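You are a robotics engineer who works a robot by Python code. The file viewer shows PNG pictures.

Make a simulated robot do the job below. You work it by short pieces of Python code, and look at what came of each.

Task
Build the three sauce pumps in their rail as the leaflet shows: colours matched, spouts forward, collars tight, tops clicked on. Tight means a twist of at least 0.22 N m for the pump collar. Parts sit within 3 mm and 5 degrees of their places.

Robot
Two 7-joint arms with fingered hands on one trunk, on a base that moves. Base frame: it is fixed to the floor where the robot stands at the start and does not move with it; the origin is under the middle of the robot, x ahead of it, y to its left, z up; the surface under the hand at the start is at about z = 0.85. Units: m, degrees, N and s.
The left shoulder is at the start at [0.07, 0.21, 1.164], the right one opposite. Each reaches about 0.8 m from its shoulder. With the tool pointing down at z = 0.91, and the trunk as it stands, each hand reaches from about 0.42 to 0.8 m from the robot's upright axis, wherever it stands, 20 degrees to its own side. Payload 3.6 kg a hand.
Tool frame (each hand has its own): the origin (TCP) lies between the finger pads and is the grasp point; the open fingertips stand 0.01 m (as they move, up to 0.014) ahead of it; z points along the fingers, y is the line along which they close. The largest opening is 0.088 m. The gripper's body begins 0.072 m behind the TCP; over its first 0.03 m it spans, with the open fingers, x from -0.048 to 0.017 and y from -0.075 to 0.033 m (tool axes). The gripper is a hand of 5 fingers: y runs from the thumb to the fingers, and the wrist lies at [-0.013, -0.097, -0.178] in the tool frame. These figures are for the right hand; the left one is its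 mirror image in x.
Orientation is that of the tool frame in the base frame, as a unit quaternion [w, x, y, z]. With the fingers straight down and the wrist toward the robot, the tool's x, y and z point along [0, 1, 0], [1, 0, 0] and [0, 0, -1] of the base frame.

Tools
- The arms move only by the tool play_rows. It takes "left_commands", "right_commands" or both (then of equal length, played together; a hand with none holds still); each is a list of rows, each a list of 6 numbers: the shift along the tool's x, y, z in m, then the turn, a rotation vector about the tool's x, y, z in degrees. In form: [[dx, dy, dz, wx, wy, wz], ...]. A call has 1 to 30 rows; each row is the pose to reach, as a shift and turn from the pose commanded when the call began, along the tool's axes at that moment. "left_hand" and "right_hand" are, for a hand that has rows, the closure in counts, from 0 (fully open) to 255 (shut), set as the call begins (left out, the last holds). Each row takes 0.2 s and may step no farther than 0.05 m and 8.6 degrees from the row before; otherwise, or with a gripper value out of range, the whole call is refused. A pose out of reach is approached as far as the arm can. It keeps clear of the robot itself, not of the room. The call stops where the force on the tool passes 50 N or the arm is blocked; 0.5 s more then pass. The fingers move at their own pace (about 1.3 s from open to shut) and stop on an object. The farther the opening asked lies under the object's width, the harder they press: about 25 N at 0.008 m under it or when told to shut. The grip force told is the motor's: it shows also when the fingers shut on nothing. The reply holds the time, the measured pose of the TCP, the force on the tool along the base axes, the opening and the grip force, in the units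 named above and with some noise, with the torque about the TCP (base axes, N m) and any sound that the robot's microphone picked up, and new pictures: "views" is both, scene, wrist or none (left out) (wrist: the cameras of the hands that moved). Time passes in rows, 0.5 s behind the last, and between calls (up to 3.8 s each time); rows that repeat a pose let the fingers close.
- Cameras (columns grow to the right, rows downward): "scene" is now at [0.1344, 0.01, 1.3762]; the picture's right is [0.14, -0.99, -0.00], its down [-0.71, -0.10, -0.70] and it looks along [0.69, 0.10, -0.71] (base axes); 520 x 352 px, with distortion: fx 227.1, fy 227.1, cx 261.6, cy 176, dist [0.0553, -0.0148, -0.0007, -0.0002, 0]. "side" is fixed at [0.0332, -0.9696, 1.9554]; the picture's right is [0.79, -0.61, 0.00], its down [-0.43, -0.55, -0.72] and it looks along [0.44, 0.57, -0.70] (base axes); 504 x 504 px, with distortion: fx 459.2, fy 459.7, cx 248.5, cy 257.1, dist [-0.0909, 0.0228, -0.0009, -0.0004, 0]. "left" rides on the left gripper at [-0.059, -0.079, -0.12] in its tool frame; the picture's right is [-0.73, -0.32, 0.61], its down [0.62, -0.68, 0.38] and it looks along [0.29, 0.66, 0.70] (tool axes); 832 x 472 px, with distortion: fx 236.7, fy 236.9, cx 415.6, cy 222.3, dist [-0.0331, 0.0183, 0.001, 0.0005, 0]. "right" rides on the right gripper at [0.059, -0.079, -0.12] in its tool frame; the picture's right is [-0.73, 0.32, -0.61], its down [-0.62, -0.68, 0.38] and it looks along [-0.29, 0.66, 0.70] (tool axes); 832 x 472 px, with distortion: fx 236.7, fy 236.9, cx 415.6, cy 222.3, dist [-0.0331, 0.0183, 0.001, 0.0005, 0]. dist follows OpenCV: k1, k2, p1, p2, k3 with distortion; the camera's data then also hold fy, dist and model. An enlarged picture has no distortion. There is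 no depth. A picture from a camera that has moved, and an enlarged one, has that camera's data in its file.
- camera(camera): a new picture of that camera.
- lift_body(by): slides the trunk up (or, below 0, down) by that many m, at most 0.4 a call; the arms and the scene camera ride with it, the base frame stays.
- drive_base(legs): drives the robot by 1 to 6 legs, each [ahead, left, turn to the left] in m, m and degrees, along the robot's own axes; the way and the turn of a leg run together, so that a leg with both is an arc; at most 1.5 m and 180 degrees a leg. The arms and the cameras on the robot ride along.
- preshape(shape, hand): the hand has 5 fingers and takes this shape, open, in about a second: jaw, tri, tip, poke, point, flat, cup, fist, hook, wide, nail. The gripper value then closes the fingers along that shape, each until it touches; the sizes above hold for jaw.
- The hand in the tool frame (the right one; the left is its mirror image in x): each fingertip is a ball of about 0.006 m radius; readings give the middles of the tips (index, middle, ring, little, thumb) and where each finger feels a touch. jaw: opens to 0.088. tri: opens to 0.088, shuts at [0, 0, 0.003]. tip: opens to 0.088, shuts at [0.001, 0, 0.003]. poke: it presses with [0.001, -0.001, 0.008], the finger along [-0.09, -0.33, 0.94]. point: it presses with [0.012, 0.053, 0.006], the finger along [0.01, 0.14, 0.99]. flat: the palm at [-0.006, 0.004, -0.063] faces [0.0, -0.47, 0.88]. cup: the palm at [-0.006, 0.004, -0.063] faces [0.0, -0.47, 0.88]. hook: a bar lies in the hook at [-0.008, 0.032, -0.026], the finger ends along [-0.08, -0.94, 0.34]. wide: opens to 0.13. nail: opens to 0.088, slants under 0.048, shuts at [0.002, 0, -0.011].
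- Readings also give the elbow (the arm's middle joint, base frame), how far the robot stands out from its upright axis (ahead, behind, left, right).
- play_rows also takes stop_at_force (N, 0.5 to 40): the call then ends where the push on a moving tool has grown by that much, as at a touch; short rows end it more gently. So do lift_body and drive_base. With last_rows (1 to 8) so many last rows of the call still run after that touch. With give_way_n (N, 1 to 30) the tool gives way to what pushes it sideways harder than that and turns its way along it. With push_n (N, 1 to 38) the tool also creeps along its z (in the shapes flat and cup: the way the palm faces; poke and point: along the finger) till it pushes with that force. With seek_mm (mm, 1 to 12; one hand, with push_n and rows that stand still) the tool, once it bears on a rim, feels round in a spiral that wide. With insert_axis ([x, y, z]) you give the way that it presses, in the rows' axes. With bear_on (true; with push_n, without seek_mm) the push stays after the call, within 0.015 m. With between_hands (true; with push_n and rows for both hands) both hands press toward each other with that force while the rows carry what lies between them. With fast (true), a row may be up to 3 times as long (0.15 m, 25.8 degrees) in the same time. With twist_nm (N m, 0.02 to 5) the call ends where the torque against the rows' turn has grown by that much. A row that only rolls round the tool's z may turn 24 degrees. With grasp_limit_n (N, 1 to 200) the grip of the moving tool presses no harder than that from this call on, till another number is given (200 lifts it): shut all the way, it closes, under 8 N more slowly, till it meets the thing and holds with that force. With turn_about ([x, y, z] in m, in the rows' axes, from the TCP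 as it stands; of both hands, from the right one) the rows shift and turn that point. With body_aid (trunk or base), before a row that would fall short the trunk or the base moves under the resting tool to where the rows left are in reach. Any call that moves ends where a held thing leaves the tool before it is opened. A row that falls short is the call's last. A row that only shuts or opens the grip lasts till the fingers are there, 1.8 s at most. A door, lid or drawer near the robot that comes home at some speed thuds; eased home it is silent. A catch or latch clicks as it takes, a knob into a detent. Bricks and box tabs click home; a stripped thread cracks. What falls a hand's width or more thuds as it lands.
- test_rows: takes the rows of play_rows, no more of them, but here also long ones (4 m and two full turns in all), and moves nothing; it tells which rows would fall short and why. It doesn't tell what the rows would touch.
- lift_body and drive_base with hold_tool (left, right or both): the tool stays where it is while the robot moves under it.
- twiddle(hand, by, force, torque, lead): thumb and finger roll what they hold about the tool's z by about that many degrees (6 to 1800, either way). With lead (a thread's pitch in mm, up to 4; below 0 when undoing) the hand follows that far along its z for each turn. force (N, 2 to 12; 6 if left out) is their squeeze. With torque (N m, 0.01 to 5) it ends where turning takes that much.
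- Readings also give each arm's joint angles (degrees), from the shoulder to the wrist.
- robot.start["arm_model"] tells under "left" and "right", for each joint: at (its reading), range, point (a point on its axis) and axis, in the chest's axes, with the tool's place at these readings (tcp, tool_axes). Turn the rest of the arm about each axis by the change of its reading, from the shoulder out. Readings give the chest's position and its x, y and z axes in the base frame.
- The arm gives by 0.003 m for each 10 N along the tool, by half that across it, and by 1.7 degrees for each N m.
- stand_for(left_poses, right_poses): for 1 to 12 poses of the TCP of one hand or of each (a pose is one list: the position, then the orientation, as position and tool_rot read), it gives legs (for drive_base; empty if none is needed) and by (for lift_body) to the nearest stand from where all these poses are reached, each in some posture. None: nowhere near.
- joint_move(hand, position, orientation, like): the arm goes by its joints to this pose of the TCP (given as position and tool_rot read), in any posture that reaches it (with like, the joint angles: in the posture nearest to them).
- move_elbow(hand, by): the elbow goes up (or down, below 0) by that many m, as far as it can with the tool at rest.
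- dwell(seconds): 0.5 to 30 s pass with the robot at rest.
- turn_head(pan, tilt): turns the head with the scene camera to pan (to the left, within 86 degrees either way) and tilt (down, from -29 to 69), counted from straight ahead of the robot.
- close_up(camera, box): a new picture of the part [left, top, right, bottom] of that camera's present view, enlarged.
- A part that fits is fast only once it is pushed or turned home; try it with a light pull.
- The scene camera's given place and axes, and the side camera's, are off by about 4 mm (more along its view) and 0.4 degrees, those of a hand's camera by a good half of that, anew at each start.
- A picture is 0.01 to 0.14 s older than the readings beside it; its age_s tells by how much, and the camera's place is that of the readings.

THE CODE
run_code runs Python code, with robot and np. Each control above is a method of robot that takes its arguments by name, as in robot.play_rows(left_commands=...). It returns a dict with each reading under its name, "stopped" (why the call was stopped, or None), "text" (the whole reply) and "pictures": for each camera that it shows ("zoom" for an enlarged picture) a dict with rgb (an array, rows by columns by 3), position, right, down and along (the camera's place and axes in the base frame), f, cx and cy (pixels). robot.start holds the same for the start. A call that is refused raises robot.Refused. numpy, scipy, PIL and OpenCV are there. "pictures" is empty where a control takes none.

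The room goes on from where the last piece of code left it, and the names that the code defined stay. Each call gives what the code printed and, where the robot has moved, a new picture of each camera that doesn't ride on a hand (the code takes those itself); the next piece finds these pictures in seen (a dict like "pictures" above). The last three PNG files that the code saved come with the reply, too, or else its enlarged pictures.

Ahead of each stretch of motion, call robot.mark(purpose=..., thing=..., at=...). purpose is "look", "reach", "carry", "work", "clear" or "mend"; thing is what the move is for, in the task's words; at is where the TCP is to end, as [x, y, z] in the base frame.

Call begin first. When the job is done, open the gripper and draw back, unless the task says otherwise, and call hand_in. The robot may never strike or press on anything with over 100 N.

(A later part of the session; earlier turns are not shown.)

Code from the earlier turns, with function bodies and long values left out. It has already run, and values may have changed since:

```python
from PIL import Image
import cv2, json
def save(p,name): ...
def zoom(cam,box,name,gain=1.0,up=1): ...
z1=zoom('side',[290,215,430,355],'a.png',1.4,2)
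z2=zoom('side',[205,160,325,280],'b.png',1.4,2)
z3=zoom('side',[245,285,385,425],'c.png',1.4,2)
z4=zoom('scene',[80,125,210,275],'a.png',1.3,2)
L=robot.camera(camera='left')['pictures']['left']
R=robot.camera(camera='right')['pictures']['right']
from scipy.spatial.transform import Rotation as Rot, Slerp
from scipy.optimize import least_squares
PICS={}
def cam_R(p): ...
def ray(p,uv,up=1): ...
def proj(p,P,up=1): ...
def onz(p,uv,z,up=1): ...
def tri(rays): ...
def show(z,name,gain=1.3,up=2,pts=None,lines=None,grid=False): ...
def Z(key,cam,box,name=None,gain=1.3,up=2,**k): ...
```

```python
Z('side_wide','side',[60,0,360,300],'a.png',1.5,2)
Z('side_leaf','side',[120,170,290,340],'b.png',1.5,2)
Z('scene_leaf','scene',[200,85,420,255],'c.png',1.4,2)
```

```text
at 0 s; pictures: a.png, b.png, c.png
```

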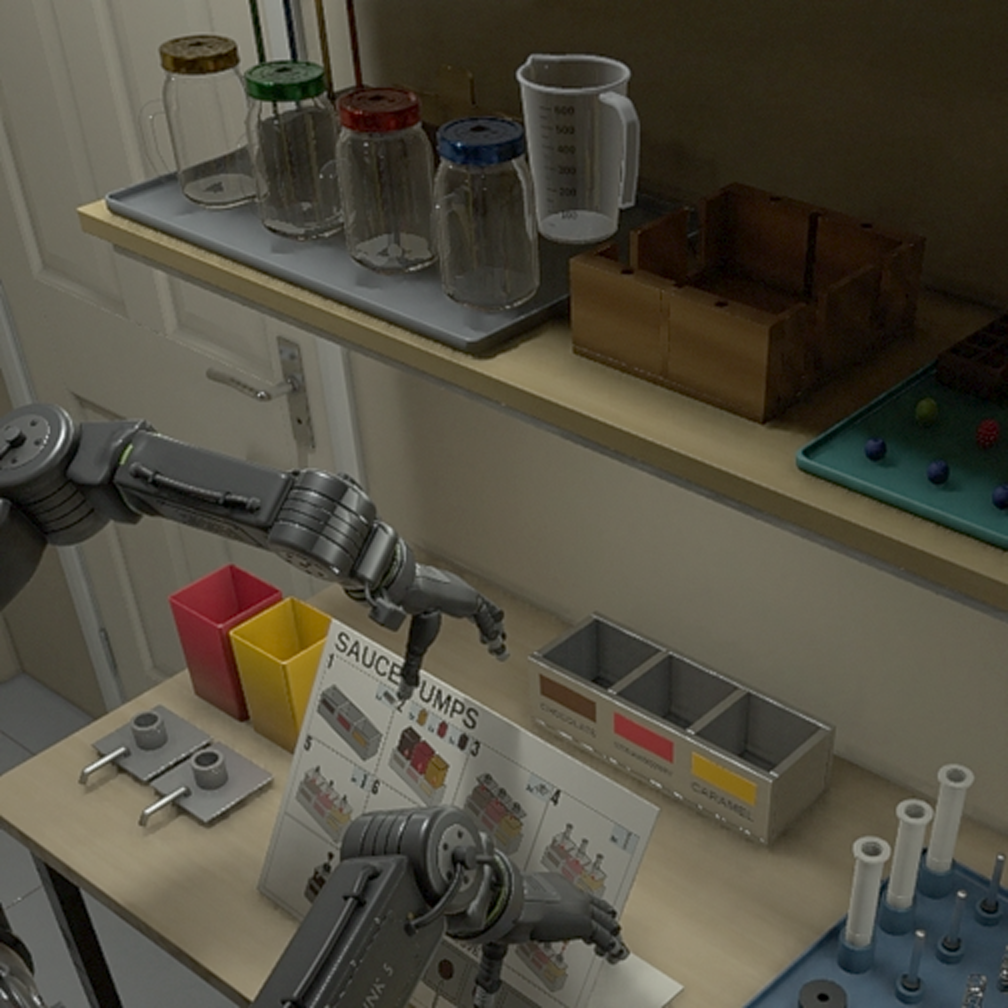

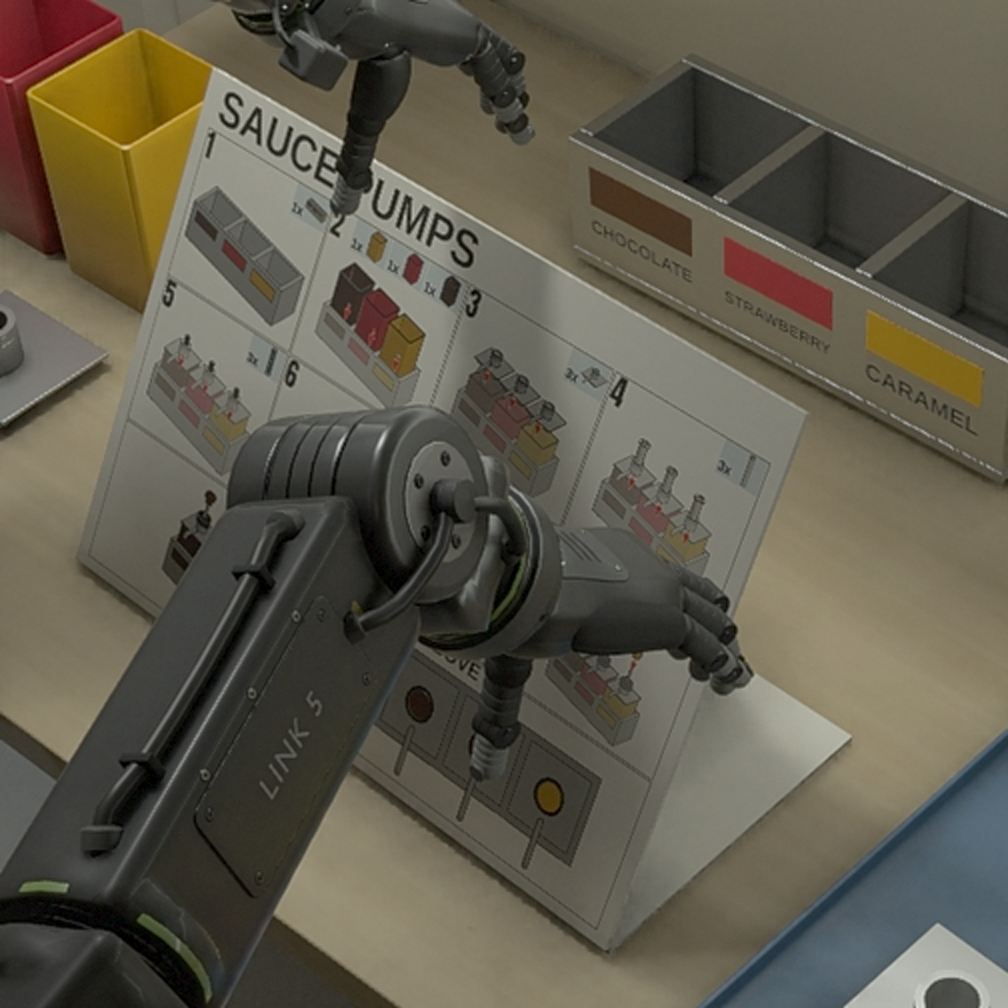

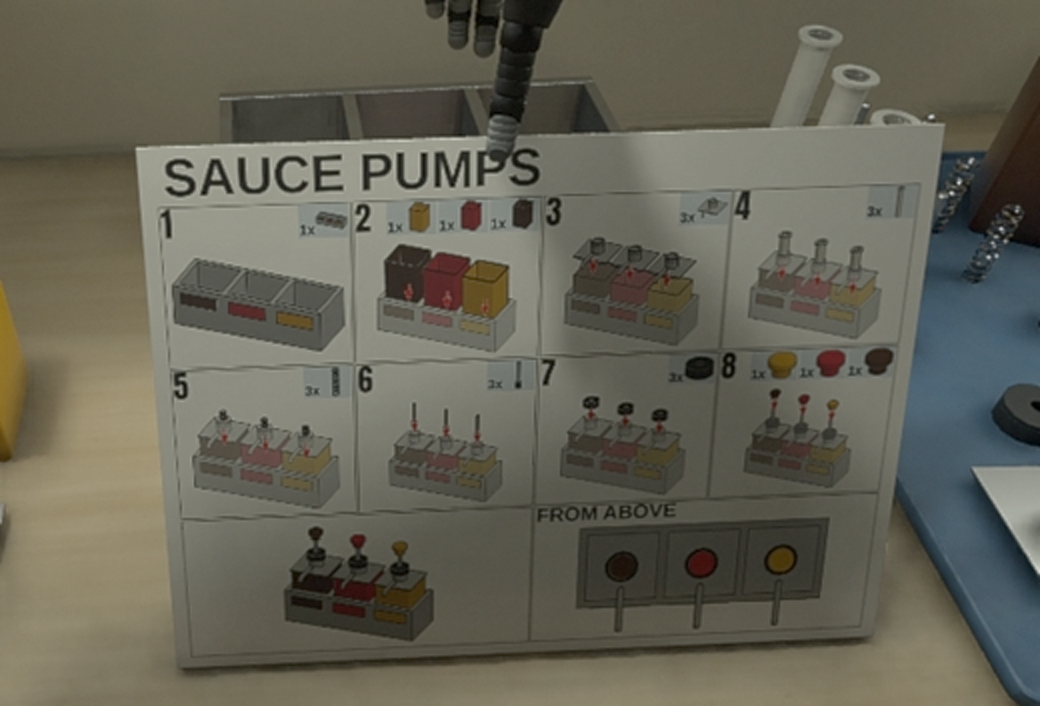

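```python
for k in PICS: PICS[k]['cam']=k.split('_')[0]
OBS=[]
def ob(key,up,**pts):
    for n,uv in pts.items(): OBS.append((key,n,((uv[0]+0.5)/up-0.5,(uv[1]+0.5)/up-0.5)))
ob('side_tray',2,t1=(222.5,267),t2=(315.5,185),t3=(404.5,107.5),p1=(329,449),p2=(419,363),p3=(504,284),cA=(116,588),cB=(122,801),cC=(581,830),kb=(419,757),ky=(374,891),
   jb1=(622,386),jb2=(808,341),jb3=(932,487),jb4=(738,545),s1=(451,553),s2=(539,464),s3=(623,380))
ob('right_tray',1.5,t1=(624,278),t2=(652,184),t3=(675,104),p1=(638,486),p2=(661,390),p3=(681,305),cA=(408,618),lfTR=(438,46),s1=(720,597),s2=(737,499),s3=(750,412),jb1=(896,457),jb2=(955,413))
ob('left_tubes',1.5,t1=(620,119),t2=(384,129),t3=(204,137),p1=(833,147))
ob('scene_tray',2,t3=(221,73),t2=(271,132),t1=(328,194),cB=(534,605),cC=(680,449),lfTR=(398,201),jb1=(551,154),jb2=(546,89),jb3=(723,120),jb4=(739,191),ky=(702,551),kb=(575,461),kr=(874,644))
ob('right_tray2',1.5,cB=(578,199),lC1=(349,224),lC2=(598,369),lC3=(525,656),lC4=(233,518),nC=(490,409))
ob('side_tray2',2,lC1=(236,291),lC2=(420,425),lC3=(265,576),lC4=(79,433),nC=(253,382),cA=(434,89),cB=(440,302),cC=(900,331),kb=(738,257),ky=(693,391),kr=(685,557))
ob('side_rail',2,rFL=(89,277),rBL=(262,158),rBR=(884,454),rFR=(720,596),caTL=(513,524),caTR=(679,607),caBR=(675,662),caBL=(512,577),stTL=(310,419),stTR=(465,496),stBR=(464,551),stBL=(311,472),chTR=(264,393),chBR=(264,447),lfTR=(430,670))
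ob('left_rail',1.5,rFR=(759,131),rBR=(612,74),caTL=(628,324),caTR=(748,181),caBR=(774,219),caBL=(658,356),stTL=(481,501),stTR=(593,369),stBR=(623,398),stBL=(515,525),chTR=(445,544),chBR=(482,564))
ob('scene_leaf',2,lfTL=(136,147),lfTR=(943,124),lfBL=(180,668),lfBR=(872,635),rBL=(220,93),rBR=(593,77))
ob('side_leaf',2,lfTL=(214,68),lfTR=(808,412),lfBL=(78,560),lfBR=(608,950))
ob('scene_left',2,jrFL=(271,193),jrFR=(443,187),jrBR=(491,83),jrBL=(335,90),jyFL=(475,181),jyFR=(650,175),jyBR=(677,72),jyBL=(522,78),lAFL=(275,559),lAFR=(466,546),lABR=(515,396),lABL=(345,407),nA=(377,441),lBFL=(485,544),lBFR=(671,532),lBBR=(699,384),lBBL=(531,394),nB=(581,428))
ob('side_left',2,jrFL=(335,237),jrFR=(474,318),jrBR=(647,218),jrBL=(504,145),jyFL=(502,332),jyFR=(652,419),jyBL=(673,236),lAFL=(121,643),lAFR=(266,740),lABR=(455,623),lABL=(308,531),nA=(273,574),lBFL=(282,753),lBFR=(436,856),lBBR=(627,731),lBBL=(470,632),nB=(440,681))
CAMS=['scene','side','left','right']
CAL={c:np.zeros(6) for c in CAMS}
def corr(p,cal=None):
    c=(cal or CAL)[p['cam']]; R0=cam_R(p)
    R=Rot.from_rotvec(c[3:]).as_matrix().T@R0
    q=dict(p); q['position']=np.array(p['position'])+R0.T@c[:3]; q['right'],q['down'],q['along']=R; return q
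def bundle(OBS,extra=None):
    names=sorted({n for _,n,_ in OBS if len({(PICS[k]['cam'],tuple(np.round(PICS[k]['position'],2))) for k,m,_ in OBS if m==n})>1})
    P0=np.array([tri([ray(PICS[k],uv) for k,m,uv in OBS if m==n])[0] for n in names])
    idx={n:i for i,n in enumerate(names)}
    O=[o for o in OBS if o[1] in idx]
    def f(x):
        cal={c:x[6*i:6*i+6] for i,c in enumerate(CAMS)}; P=x[24:].reshape(-1,3)
        C={k:corr(PICS[k],cal) for k in {o[0] for o in O}}
        res=[]
        for k in C:
            oo=[o for o in O if o[0]==k]
            res.append((proj(C[k],P[[idx[o[1]] for o in oo]])-np.array([o[2] for o in oo])).ravel()/0.6)
        for c in CAMS:
            s=1 if c in('scene','side') else 0.55
            res.append(cal[c][:3]/(np.array([.0025,.0025,.004])*s)); res.append(cal[c][3:]/np.radians(0.25*s))
        if extra: res.append(np.array(extra({n:P[i] for n,i in idx.items()})))
        return np.concatenate(res)
    s=least_squares(f,np.r_[np.zeros(24),P0.ravel()],loss='soft_l1',x_scale=0.001)
    return {c:s.x[6*i:6*i+6] for i,c in enumerate(CAMS)},{n:s.x[24:].reshape(-1,3)[i] for n,i in idx.items()},s
def ex(P):
    r=[]
    for grp in (['t1','t2','t3'],['cA','cB','cC'],['lAFL','lAFR','lABR','lABL','lBFL','lBFR','lBBR','lBBL'],['jrFL','jrFR','jrBR','jrBL','jyFL','jyFR','jyBL'],['rBL','rBR','rFR'],['caTL','caTR','stTL','stTR','chTR'],['lfBL','lfBR'],['lfTL','lfTR'],['jb1','jb2','jb3','jb4'],['lC1','lC2','lC3','lC4']):
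        z=np.array([P[n][2] for n in grp]); r+=list((z-z.mean())/0.0004)
    return r
cal,PT,s=bundle(OBS,ex)
print('rms',np.sqrt(np.mean(s.fun**2)))
for c in cal: print(c,cal[c][:3]*1000,np.degrees(cal[c][3:]))
for n in PT: print(n,PT[n])
```

```text
rms 0.5754043068773932
scene [ 1.3711 -1.7833 -2.285 ] [ 0.036  -0.0193  0.138 ]
side [-0.6668  1.1809  0.5437] [-0.1582 -0.0321 -0.1738]
left [-0.4468 -0.5933  3.244 ] [ 0.0589 -0.0935  0.0045]
right [-0.5737  0.6292 -1.744 ] [-0.0651 -0.0966 -0.0999]
cA [ 0.7459 -0.3455  0.8749]
cB [ 0.6684 -0.4324  0.8749]
cC [ 0.8074 -0.559   0.875 ]
caBL [ 0.8307 -0.044   0.9067]
caBR [ 0.8494 -0.126   0.9069]
caTL [ 0.8303 -0.0443  0.9365]
caTR [ 0.8494 -0.1259  0.9365]
chBR [0.8001 0.0885 0.907 ]
chTR [0.8004 0.0889 0.9363]
jb1 [ 0.9058 -0.4649  0.9967]
jb2 [ 0.9904 -0.4931  0.9959]
jb3 [ 0.9616 -0.5781  0.9964]
jb4 [ 0.8765 -0.5495  0.9962]
jrBL [0.5771 0.5061 0.9894]
jrBR [0.5986 0.4195 0.9892]
jrFL [0.49   0.4856 0.9894]
jrFR [0.509  0.3982 0.9893]
jyBL [0.6013 0.4013 0.9894]
jyFL [0.5139 0.3826 0.9894]
jyFR [0.5332 0.2925 0.9894]
kb [ 0.7813 -0.4928  0.8775]
kr [ 0.6576 -0.5813  0.8789]
ky [ 0.716  -0.5293  0.8788]
lABL [0.4453 0.4811 0.8597]
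lABR [0.467  0.3857 0.8597]
lAFL [0.3507 0.4588 0.8597]
lAFR [0.3721 0.3636 0.8597]
lBBL [0.4694 0.3767 0.8596]
lBBR [0.4912 0.2802 0.8595]
lBFL [0.3741 0.3533 0.8596]
lBFR [0.3954 0.2585 0.8595]
lC1 [ 0.6094 -0.3719  0.8668]
lC2 [ 0.6247 -0.4683  0.8668]
lC3 [ 0.529  -0.4835  0.8669]
lC4 [ 0.5134 -0.3872  0.8668]
lfBL [0.3929 0.1341 0.8554]
lfBR [ 0.4735 -0.2773  0.8555]
lfTL [0.5406 0.1648 1.1156]
lfTR [ 0.6205 -0.2482  1.1158]
nA [0.4093 0.4224 0.8906]
nB [0.4331 0.3175 0.8905]
nC [ 0.5687 -0.4274  0.8979]
p1 [ 0.8277 -0.383   0.9428]
p2 [ 0.8964 -0.3708  0.9425]
p3 [ 0.9653 -0.3584  0.9424]
rBL [0.8932 0.2138 0.9499]
rBR [ 0.9689 -0.1172  0.95  ]
rFR [ 0.8553 -0.1422  0.9498]
s1 [ 0.8383 -0.4474  0.925 ]
s2 [ 0.907  -0.4354  0.9252]
s3 [ 0.9771 -0.4227  0.9241]
stBL [0.8065 0.0631 0.9063]
stBR [ 0.8256 -0.018   0.9058]
stTL [0.8057 0.062  0.9365]
stTR [ 0.8245 -0.0188  0.9364]
t1 [ 0.816  -0.319   1.0088]
t2 [ 0.885  -0.3066  1.0089]
t3 [ 0.9539 -0.2942  1.0089]
at 0 s; pictures: none, as the robot has not moved
```

```python
CAL=cal
for c in CAMS:
    p=robot.camera(camera=c)['pictures'][c]; p['cam']=c; PICS[c+'_0']=p
Z('right_shelf','right',[600,0,832,230],'a.png',1.8,1.5,grid=True)
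Z('left_shelf','left',[0,0,330,200],'b.png',1.8,1.5,grid=True)
show(PICS['side_0'],'c.png',1.5,2,grid=True)
S=corr(PICS['scene_0'])
for uv in [(43,312),(260,288),(519,270),(139,123)]: print(uv,onz(S,uv,0.853))
print('leaflet foot',onz(corr(PICS['side_leaf']),(851,738),0.856,2))
print('rail FL',onz(corr(PICS['side_rail']),(89,277),0.95,2))
print('wall',onz(corr(PICS['side_rail']),(0,95),0.853,2),onz(corr(PICS['side_rail']),(1008,580),0.853,2))
```

```text
(43, 312) [0.2084 0.4616 0.853 ]
(260, 288) [0.3081 0.0391 0.853 ]
(519, 270) [ 0.435 -0.525  0.853]
(139, 123) [0.8797 0.6306 0.853 ]
leaflet foot [ 0.6586 -0.2429  0.856 ]
rail FL [0.7787 0.1871 0.95  ]
wall [0.9039 0.4544 0.853 ] [ 1.0428 -0.1315  0.853 ]
at 0 s; pictures: a.png, b.png, c.png
```

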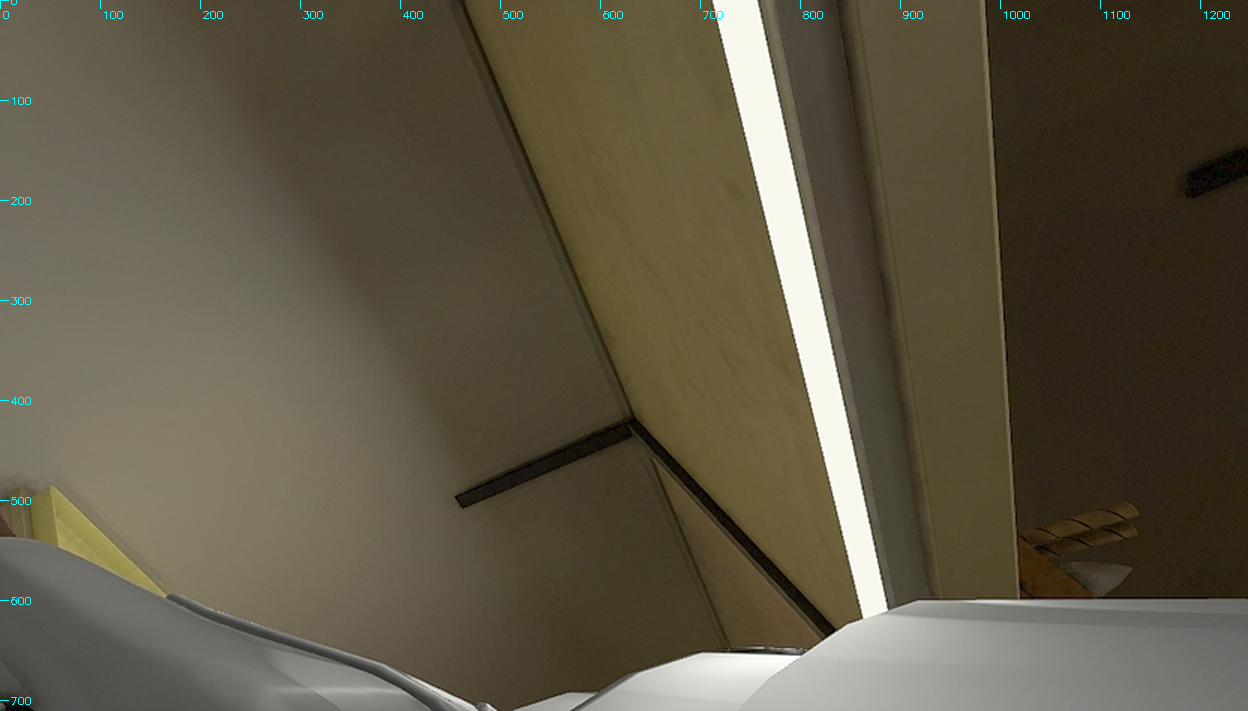

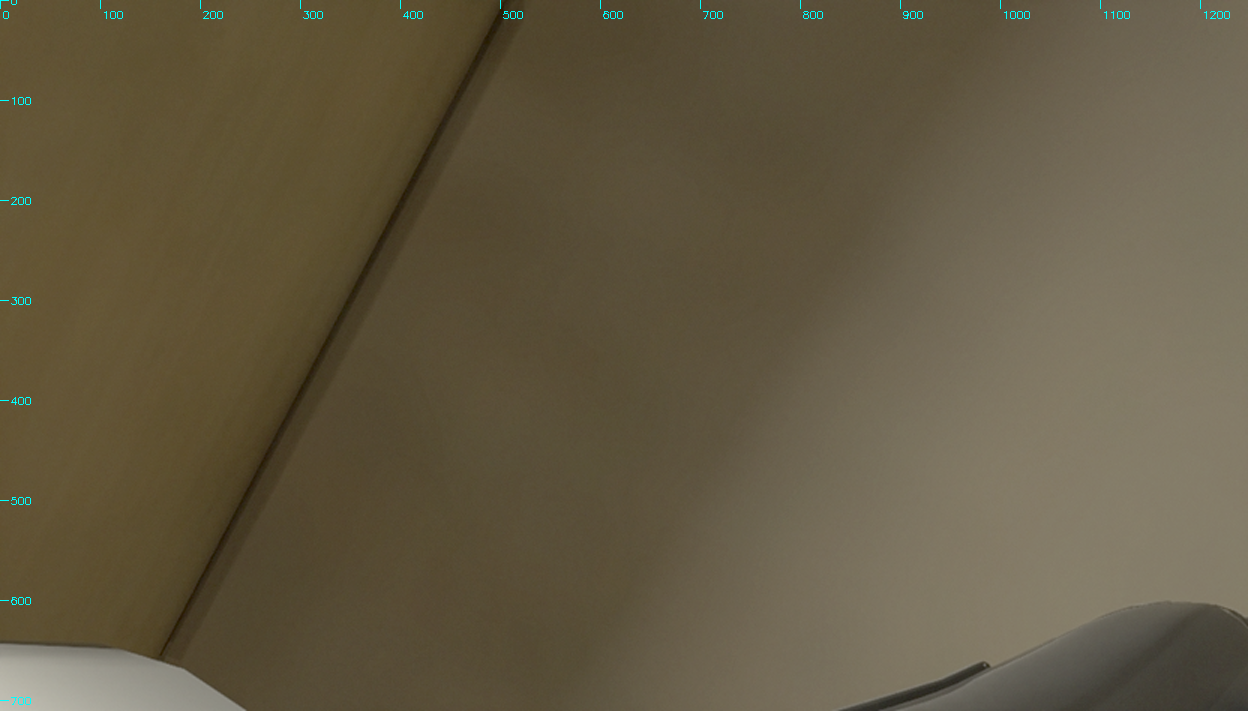

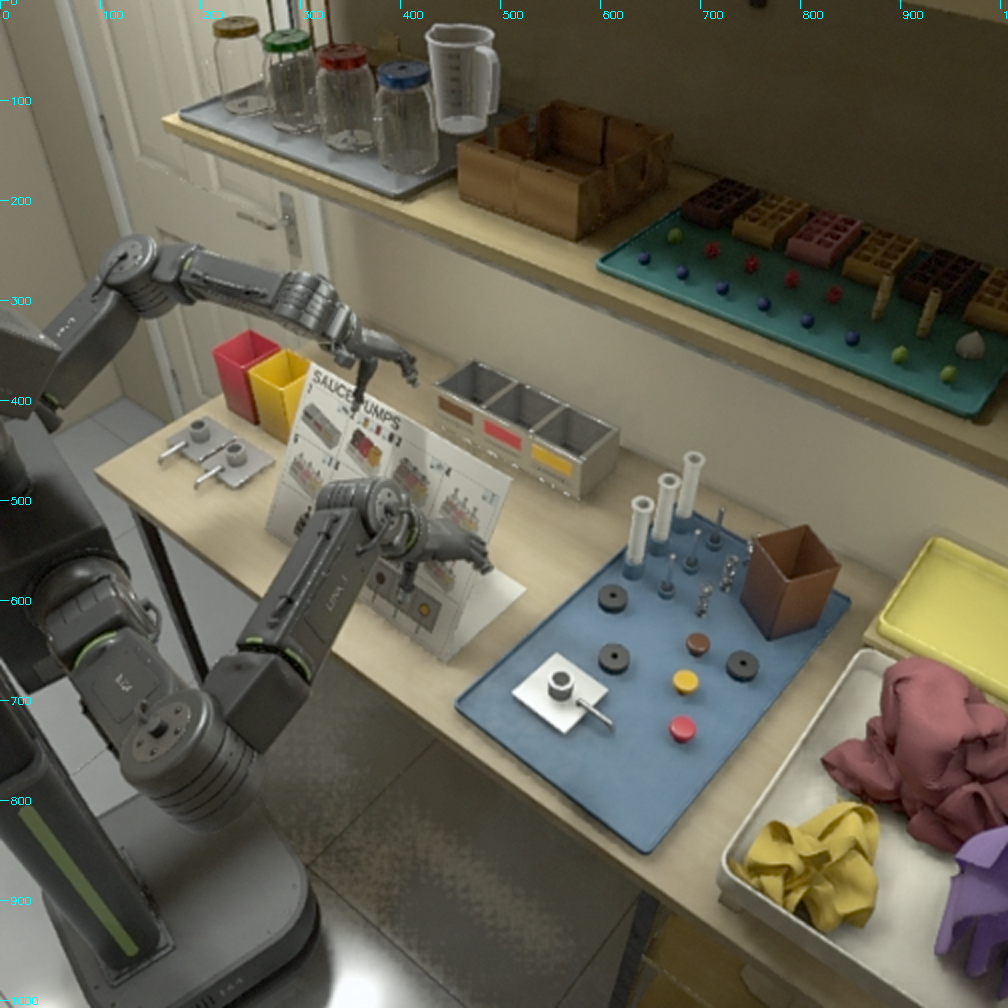

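```python
TH=np.degrees(np.arctan2(*(PT['rBR']-PT['rBL'])[[0,1]]*[1,-1])); print('table yaw',TH)
TH=12.9
RT=Rot.from_euler('z',TH,degrees=True).as_matrix()
def T(P): return np.array(P,float)@RT      # base -> table axes
def B(P): return np.array(P,float)@RT.T    # table -> base
def line_uz(items):
    A=[];b=[]
    for k,uv,up in items:
        o,d=ray(corr(PICS[k]),uv,up);o=T(o);d=T(d)
        n=np.array([-d[2],d[0]]);n/=np.linalg.norm(n);A.append(n);b.append(n@o[[0,2]])
    x=np.linalg.lstsq(np.array(A),np.array(b),rcond=None)[0]; return x,np.array(A)@x-b
print('shelf top front',line_uz([('right_shelf',(986,5),1.5),('right_shelf',(1018,590),1.5),('side_wide',(80,208),2),('side_wide',(1000,570),2)]))
print('shelf bottom front',line_uz([('right_shelf',(843,5),1.5),('right_shelf',(935,590),1.5),('side_wide',(84,232),2),('side_wide',(1000,606),2)]))
print('shelf back bottom',line_uz([('right_shelf',(463,5),1.5),('right_shelf',(632,415),1.5),('left_shelf',(497,5),1.5),('left_shelf',(160,650),1.5)]))
for n in PT: print(n,T(PT[n]))
print(T([[0.2084,0.4616,0.853],[0.3081,0.0391,.853],[.435,-.525,.853],[0.9039,0.4544,.853],[1.0428,-0.1315,.853]]))
Sd=corr(PICS['side_0'])
for uv,z in [((205,690),0),((622,1000),0),((320,930),0.0),((300,870),0.2),((255,810),0.2)]: print(uv,onz(Sd,uv,z,2),T(onz(Sd,uv,z,2)))
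```

```text
table yaw 12.873687908016976
shelf top front (array([0.6243, 1.4041]), array([ 0.0004, -0.0004,  0.0018, -0.0018]))
shelf bottom front (array([0.6223, 1.3803]), array([ 0.0007, -0.0007,  0.0009, -0.0009]))
shelf back bottom (array([1.0279, 1.387 ]), array([ 0.0003, -0.0004, -0.0007,  0.0008]))
cA [ 0.65   -0.5033  0.8749]
cB [ 0.555  -0.5707  0.8749]
cC [ 0.6622 -0.7251  0.875 ]
caBL [ 0.7999 -0.2283  0.9067]
caBR [ 0.7998 -0.3125  0.9069]
caTL [ 0.7994 -0.2286  0.9365]
caTR [ 0.7999 -0.3123  0.9365]
chBR [ 0.7996 -0.0923  0.907 ]
chTR [ 0.8    -0.0921  0.9363]
jb1 [ 0.7792 -0.6554  0.9967]
jb2 [ 0.8554 -0.7018  0.9959]
jb3 [ 0.8082 -0.7782  0.9964]
jb4 [ 0.7317 -0.7313  0.9962]
jrBL [0.6755 0.3645 0.9894]
jrBR [0.6772 0.2753 0.9892]
jrFL [0.5861 0.364  0.9894]
jrFR [0.585  0.2745 0.9893]
jyBL [0.6757 0.2569 0.9894]
jyFL [0.5864 0.2582 0.9894]
jyFR [0.585  0.1661 0.9894]
kb [ 0.6516 -0.6548  0.8775]
kr [ 0.5112 -0.7134  0.8789]
ky [ 0.5798 -0.6758  0.8788]
lABL [0.5415 0.3696 0.8597]
lABR [0.5414 0.2717 0.8597]
lAFL [0.4443 0.3689 0.8597]
lAFR [0.4438 0.2714 0.8597]
lBBL [0.5417 0.2624 0.8596]
lBBR [0.5414 0.1635 0.8595]
lBFL [0.4436 0.2609 0.8596]
lBFR [0.4432 0.1637 0.8595]
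lC1 [ 0.511  -0.4986  0.8668]
lC2 [ 0.5043 -0.596   0.8668]
lC3 [ 0.4077 -0.5894  0.8669]
lC4 [ 0.414  -0.4921  0.8668]
lfBL [0.4129 0.043  0.8554]
lfBR [ 0.3996 -0.376   0.8555]
lfTL [0.5638 0.04   1.1156]
lfTR [ 0.5495 -0.3805  1.1158]
nA [0.4933 0.3204 0.8906]
nB [0.4931 0.2128 0.8905]
nC [ 0.4589 -0.5436  0.8979]
p1 [ 0.7213 -0.5581  0.9428]
p2 [ 0.791  -0.5615  0.9425]
p3 [ 0.8609 -0.5648  0.9424]
rBL [0.9184 0.0089 0.9499]
rBR [ 0.9182 -0.3305  0.95  ]
rFR [ 0.802  -0.3296  0.9498]
s1 [ 0.7173 -0.6233  0.925 ]
s2 [ 0.7869 -0.6269  0.9252]
s3 [ 0.8581 -0.6302  0.9241]
stBL [ 0.8002 -0.1185  0.9063]
stBR [ 0.8008 -0.2019  0.9058]
stTL [ 0.7992 -0.1195  0.9365]
stTR [ 0.7995 -0.2024  0.9364]
t1 [ 0.7242 -0.4931  1.0088]
t2 [ 0.7942 -0.4964  1.0089]
t3 [ 0.8641 -0.4997  1.0089]
[[ 0.3062  0.4034  0.853 ]
 [ 0.3091 -0.0307  0.853 ]
 [ 0.3068 -0.6089  0.853 ]
 [ 0.9825  0.2411  0.853 ]
 [ 0.9871 -0.361   0.853 ]]
(205, 690) [0.2737 0.5648 0.    ] [0.3928 0.4894 0.    ]
(622, 1000) [ 0.6064 -0.6449  0.    ] [ 0.4471 -0.764   0.    ]
(320, 930) [ 0.1981 -0.1497  0.    ] [ 0.1597 -0.1901  0.    ]
(300, 870) [ 0.2106 -0.1057  0.2   ] [ 0.1817 -0.1501  0.2   ]
(255, 810) [0.2004 0.0656 0.2   ] [0.21   0.0192 0.2   ]
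at 0 s; pictures: none, as the robot has not moved
```

```python
import time
AM={h:{k:np.array(v,float) for k,v in robot.start['arm_model'][h].items()} for h in('left','right')}
def rodr(a,t):
    K=np.array([[0,-a[2],a[1]],[a[2],0,-a[0]],[-a[1],a[0],0]]); return np.eye(3)+np.sin(t)*K+(1-np.cos(t))*K@K
for h in AM:
    AM[h]['axis']/=np.linalg.norm(AM[h]['axis'],axis=1)[:,None]
    U,S_,Vt=np.linalg.svd(AM[h]['tool_axes']); AM[h]['tool_axes']=U@Vt
def fk(h,q,chest):
    m=AM[h]; R=chest[1].copy(); p=chest[0].copy(); pts=[];ax=[]
    for i in range(7):
        pts.append(R@m['point'][i]+p); ax.append(R@m['axis'][i])
        Ri=rodr(m['axis'][i],np.radians(q[i]-m['at'][i]))
        p=p+R@(m['point'][i]-Ri@m['point'][i]); R=R@Ri
    return R@m['tcp']+p,R@m['tool_axes'].T,np.array(pts),np.array(ax)
ST=dict(robot.start)
def chest_of(r): return np.array(r['chest position']),np.array(r['chest axes']).T
def quatR(q): return Rot.from_quat([q[1],q[2],q[3],q[0]]).as_matrix()
def Rquat(R):
    q=Rot.from_matrix(R).as_quat(); return [float(q[3]),float(q[0]),float(q[1]),float(q[2])]
def circle(c,r,n=(0,0,1),k=48):
    n=np.array(n,float);n/=np.linalg.norm(n);a=np.cross(n,[1,0.3,0.1]);a/=np.linalg.norm(a);b=np.cross(n,a)
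    t=np.linspace(0,2*np.pi,k); return np.array(c)+r*(np.outer(np.cos(t),a)+np.outer(np.sin(t),b))
lines=[];pts=[]
Sd=corr(PICS['side_0'])
for h in AM:
    p,R,P,A=fk(h,ST[h+'_joint angles'],chest_of(ST)); print(h,p,ST[h+'_position']); print(P)
    lines.append(np.vstack([P,p])); pts+=list(P)
    for i in (1,3,5,6): lines.append(circle(P[i],0.05,P[i]-Sd['position']))
z=Z('side_arm','side',[0,200,304,504]); show(corr(z),'a.png',1.7,2,pts=pts,lines=lines+[np.array([[0,0,0],[0,0,1.164]])],grid=True)
z=Z('side_arm2','side',[0,80,220,300]); show(corr(z),'b.png',1.7,2,pts=pts,lines=lines+[np.array([[0,0,0],[0,0,1.164]])],grid=True)
z=Z('side_arm3','side',[140,215,255,330]); show(corr(z),'c.png',1.7,2,pts=pts,lines=lines)
```

```text
left [ 0.5653 -0.0139  1.1483] [0.5673, -0.0141, 1.1461]
[[ 0.0693  0.1415  1.1641]
 [ 0.0693  0.2094  1.1641]
 [ 0.1491  0.2334  1.2034]
 [ 0.343   0.2613  1.2957]
 [ 0.3998  0.184   1.3138]
 [ 0.4682 -0.0014  1.326 ]
 [ 0.5014 -0.0015  1.2821]]
right [ 0.4271 -0.3441  1.1311] [0.431, -0.3453, 1.1304]
[[ 0.0693 -0.1432  1.1642]
 [ 0.0693 -0.2111  1.1642]
 [ 0.063  -0.2975  1.1952]
 [ 0.0761 -0.498   1.2765]
 [ 0.1669 -0.4676  1.2958]
 [ 0.3302 -0.3566  1.309 ]
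 [ 0.3634 -0.3565  1.2651]]
at 0 s; pictures: a.png, b.png, c.png
```

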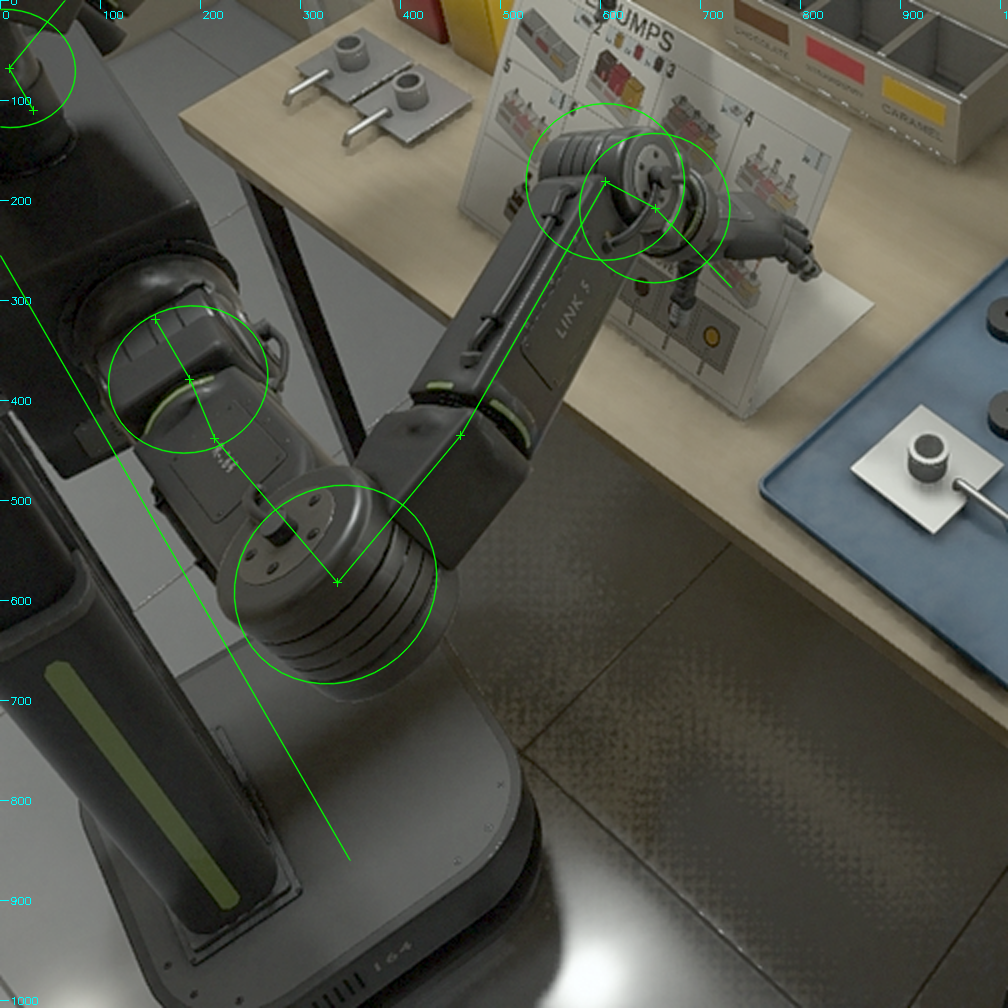

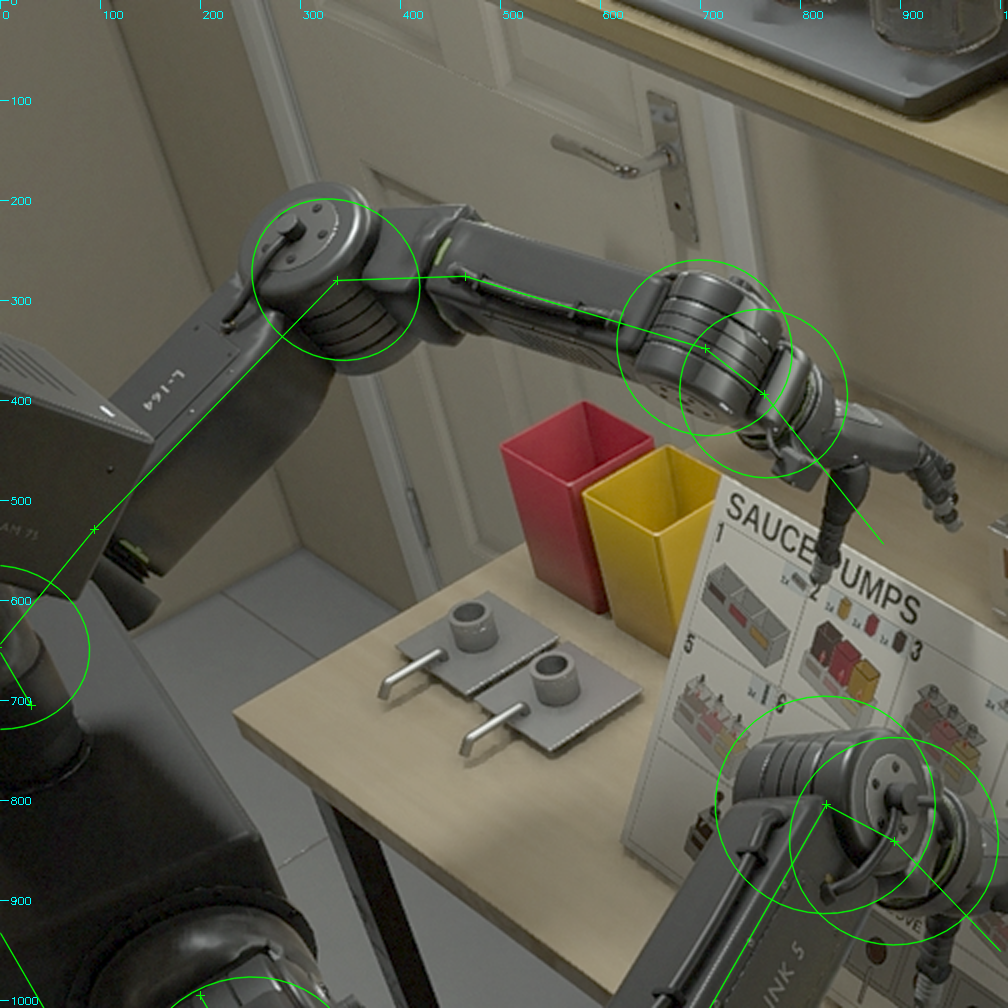

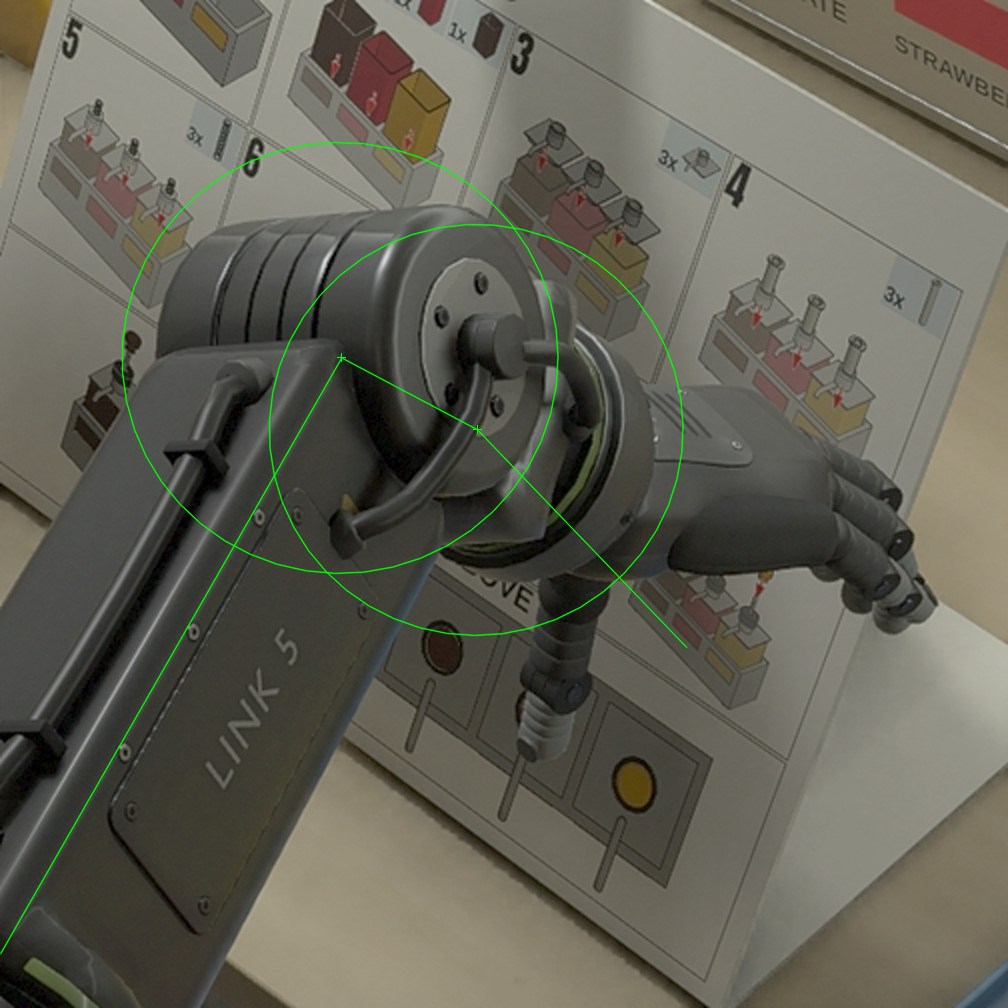

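```python
R0=np.array([[0,1,0],[1,0,0],[0,0,-1]],float).T
def Rz(d): return Rot.from_euler('z',d,degrees=True).as_matrix()
def Rx(d): return Rot.from_euler('x',d,degrees=True).as_matrix()
def Ry(d): return Rot.from_euler('y',d,degrees=True).as_matrix()
def ori(yaw=0,roll=0,pitch=0):
    "tool orientation in BASE frame; yaw in table axes; roll about tool y; pitch about tool x"
    return RT@Rz(yaw)@R0@Ry(roll)@Rx(pitch)
def swivel(P):
    s,e,w=P[1],P[3],P[5]; a=(w-s)/np.linalg.norm(w-s)
    up=np.array([0,0,1.])-a[2]*a; up/=np.linalg.norm(up); sd=np.cross(up,a)
    return np.degrees(np.arctan2((e-s)@sd,(e-s)@up))  # + = elbow to the left
def ik(h,p,R,chest,q0,sw=None,it=60,marg=2):
    q=np.array(q0,float); rg=AM[h]['range']
    for _ in range(it):
        pc,Rc,P,A=fk(h,q,chest)
        e=np.r_[p-pc,0.2*Rot.from_matrix(R@Rc.T).as_rotvec()]
        J=np.vstack([np.cross(A,pc-P).T,0.2*A.T])
        if sw is not None:
            s0=swivel(P); g=np.zeros(7)
            for i in range(4):
                P2=P.copy(); P2[i+1:]+=1e-4*np.cross(A[i],P[i+1:]-P[i]); g[i]=np.radians(swivel(P2)-s0)/1e-4
            J=np.vstack([J,0.02*g]); e=np.r_[e,0.02*np.radians((sw-s0+180)%360-180)]
        free=np.ones(7,bool)
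        for k in range(3):
            Jf=J*free; dq=Jf.T@np.linalg.solve(Jf@Jf.T+2e-5*np.eye(len(e)),e)
            bad=((q<=rg[:,0]+marg+1e-6)&(dq<0))|((q>=rg[:,1]-marg-1e-6)&(dq>0))
            if not bad.any(): break
            free&=~bad
        m=np.abs(dq).max(); dq*=min(1,0.3/max(m,1e-9))
        q=np.clip(q+np.degrees(dq),rg[:,0]+marg,rg[:,1]-marg)
        if m<2e-4: break
    pc,Rc,P,A=fk(h,q,chest)
    return q,np.linalg.norm(p-pc),np.degrees(Rot.from_matrix(R@Rc.T).magnitude()),swivel(P)
def spheres(h,q,chest):
    p,R,P,A=fk(h,q,chest); S=[]
    def seg(a,b,r,n,nm):
        for t in np.linspace(0,1,n): S.append((a+(b-a)*t,r,nm))
    seg(P[2],P[3],0.052,6,'upper'); S.append((P[3],0.068,'elbow')); seg(P[4],P[5],0.044,9,'fore'); S.append((P[5],0.052,'wrist')); S.append((P[6],0.045,'j7'))
    sx=1 if h=='right' else -1
    for c,r,nm in [((-0.013,-0.045,-0.11),0.04,'cuff'),((-0.013,-0.015,-0.08),0.033,'palm'),((-0.013,0.015,-0.06),0.03,'knuck'),((0.059,-0.079,-0.12),0.028,'cam')]:
        S.append((p+R@(np.array(c)*[sx,1,1]),r,nm))
    return S
LF=[T(PT[n]) for n in('lfBL','lfBR','lfTL')]
def d_leaf(X):
    a=LF[1]-LF[0];b=LF[2]-LF[0]; s=np.clip((X-LF[0])@a/(a@a),0,1);t=np.clip((X-LF[0])@b/(b@b),0,1)
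    return np.linalg.norm(X-LF[0]-np.outer(s,a)-np.outer(t,b),axis=1)-0.003
def d_box(X,lo,hi): return np.linalg.norm(np.maximum(0,np.maximum(np.array(lo)-X,X-np.array(hi))),axis=1)
BOX={'shelf':([0.62,-2,1.38],[1.03,0.5,1.6]),'led':([0.64,-2,1.368],[0.68,0.45,1.39]),'wall':([1.028,-2,0],[2,2,2]),'table':([0.307,-2,0.8],[1.0,0.42,0.86]),
     'tubes':([0.705,-0.52,0.85],[0.885,-0.475,1.01]),'tub':([0.3,-1.5,0.85],[1.0,-0.84,1.05]),'rail':([0.80,-0.33,0.85],[0.92,0.01,1.0])}
def clear(h,q,chest,skip=()):
    S=spheres(h,q,chest); X=T([s[0] for s in S]); r=np.array([s[1] for s in S]); out={}
    for n,d in [('leaf',d_leaf(X))]+[(n,d_box(X,*BOX[n])) for n in BOX]:
        if n in skip: continue
        i=np.argmin(d-r); out[n]=(round(float(d[i]-r[i]),3),S[i][2])
    return out
def worst(c,k=2): return sorted([(v[0],n,v[1]) for n,v in c.items()])[:k]
def chest_at(u,v,z,hd=0): return (B([u,v,z]),RT@Rz(hd))
for h in AM:
    q=ST[h+'_joint angles']; print(h,swivel(fk(h,q,chest_of(ST))[2]),worst(clear(h,q,chest_of(ST))))
POCK={'brown':np.array([0.860,-0.051]),'red':np.array([0.860,-0.161]),'yellow':np.array([0.860,-0.271])}
def scan(h,pT,R,chest):
    sg=1 if h=='left' else -1; q=np.array([60,60,-50,90,80,-60,50.]); ok=[]
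    for sw in range(0,141,10):
        q1,ep,er,s=ik(h,B(pT),R,chest,q,sg*sw)
        if ep<0.001 and er<0.5:
            q=q1
            if abs(s-sg*sw)<5: ok.append((sw,worst(clear(h,q1,chest),1)[0],q1))
    return ok
def brief(ok):
    if not ok: return 'NONE'
    good=[o[0] for o in ok if o[1][0]>0.012]
    b=max(ok,key=lambda o:o[1][0])
    return f"sw {ok[0][0]}..{ok[-1][0]} clear {good[0] if good else None}..{good[-1] if good else None} best {b[0]} {b[1]} q {np.round(b[2]).astype(int)}"
KEY=[('left','jarY',[0.631,0.212,0.975],ori(0)),('left','jarR',[0.631,0.32,0.975],ori(0)),
('left','jarY->',[0.86,-0.271,0.98],ori(0)),('left','jarY->hi',[0.86,-0.271,1.09],ori(0)),('left','jarR->',[0.86,-0.161,0.98],ori(0)),
('left','lidA',[0.493,0.32,0.88],ori(-30)),('left','lidB',[0.493,0.213,0.88],ori(-30)),('left','lid->b',[0.86,-0.051,1.02],ori(-30)),('left','lid->r',[0.86,-0.161,1.02],ori(-30)),
('right','jarB',[0.794,-0.717,0.98],ori(-31)),('right','jarB->',[0.86,-0.051,0.98],ori(0)),('right','jarB->hi',[0.86,-0.051,1.10],ori(0)),
('right','lidC',[0.459,-0.544,0.888],ori(56)),('right','lidC->',[0.86,-0.271,1.02],ori(-30)),
('right','lidC2',[0.459,-0.544,0.888],ori(116)),('right','lidC2->',[0.86,-0.271,1.02],ori(30)),
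('right','s3',[0.858,-0.63,0.915],ori(0)),('right','kr',[0.511,-0.713,0.873],ori(0)),('right','cB',[0.555,-0.571,0.868],ori(0)),('right','cA',[0.65,-0.503,0.868],ori(0)),
('right','top->b',[0.86,-0.051,1.12],ori(30)),('right','col->b',[0.86,-0.051,1.035],ori(30))]
t=time.time()
for ch in [(0.22,-0.16,1.28)]:
    for h,n,p,R in KEY: print(h,n,brief(scan(h,p,R,chest_at(*ch))))
print(time.time()-t)
```

```text
left 73.84397382516865 [(0.06, 'leaf', 'knuck'), (0.119, 'shelf', 'j7')]
right -81.36101261770878 [(0.188, 'leaf', 'knuck'), (0.298, 'shelf', 'knuck')]
left jarY sw 10..80 clear 10..80 best 20 (0.082, 'leaf', 'cam') q [-40 137 -17 125 -18 -27 151]
left jarR sw 30..90 clear 30..90 best 30 (0.145, 'shelf', 'fore') q [-27 121 -28 109 -38  -7 154]
left jarY-> sw 40..140 clear None..None best 40 (0.01, 'rail', 'knuck') q [  93  -20 -140   41   94  -43   74]
left jarY->hi sw 30..120 clear 70..120 best 100 (0.056, 'led', 'elbow') q [ 85  -9 -82  49  48 -74  62]
left jarR-> sw 30..140 clear None..None best 50 (0.01, 'led', 'elbow') q [  98    2 -131   67   72  -43   84]
left lidA sw 40..120 clear 40..120 best 40 (0.05, 'table', 'knuck') q [  59  103 -113  104  162  -17 -101]
left lidB sw 0..60 clear 0..60 best 0 (0.05, 'table', 'knuck') q [-57 125 -28 123 -71 -39 156]
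left lid->b sw 40..140 clear 70..140 best 80 (0.05, 'rail', 'knuck') q [  88   32 -103   77   78  -41   23]
left lid->r sw 30..140 clear 70..110 best 90 (0.05, 'rail', 'knuck') q [ 82  17 -93  69  67 -49  31]
right jarB sw 50..140 clear 50..140 best 50 (0.074, 'tub', 'knuck') q [ 106   60 -145   66   84  -27   51]
right jarB-> sw 30..140 clear None..None best 30 (0.01, 'rail', 'knuck') q [  96  -21 -145   43   99  -40   75]
right jarB->hi sw 20..110 clear 80..110 best 100 (0.05, 'shelf', 'wrist') q [ 85  -8 -82  51  49 -75  61]
right lidC sw 40..110 clear 40..110 best 40 (0.058, 'table', 'knuck') q [  33  103  -92  117  155  -18 -112]
right lidC-> sw 30..90 clear 70..90 best 90 (0.05, 'rail', 'knuck') q [ 85  21 -97  76  50 -79  92]
right lidC2 sw 20..60 clear 20..60 best 20 (0.058, 'table', 'knuck') q [ -54  119  -14  107  162  -40 -152]
right lidC2-> sw 40..140 clear 70..130 best 80 (0.05, 'rail', 'knuck') q [  88   32 -103   77   78  -41   22]
right s3 sw 40..140 clear 40..140 best 40 (0.029, 'tubes', 'cam') q [  86   43 -140   42  155  -21  -32]
right kr sw 0..120 clear 0..120 best 0 (0.043, 'table', 'knuck') q [-51 115 -36  96  97  35  15]
right cB sw 0..60 clear 0..60 best 0 (0.038, 'table', 'knuck') q [-64 129 -18 117 -41 -43 164]
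right cA sw 50..140 clear None..None best 50 (0.01, 'tubes', 'knuck') q [  94   69 -145  112    7  -33  101]
right top->b sw 30..140 clear 90..140 best 100 (0.03, 'shelf', 'wrist') q [ 87  -2 -80  54  65 -63  28]
right col->b sw 30..140 clear 60..110 best 90 (0.064, 'led', 'elbow') q [ 84  -2 -93  52  68 -51  32]
3.0528953075408936
at 0 s; pictures: none, as the robot has not moved
```

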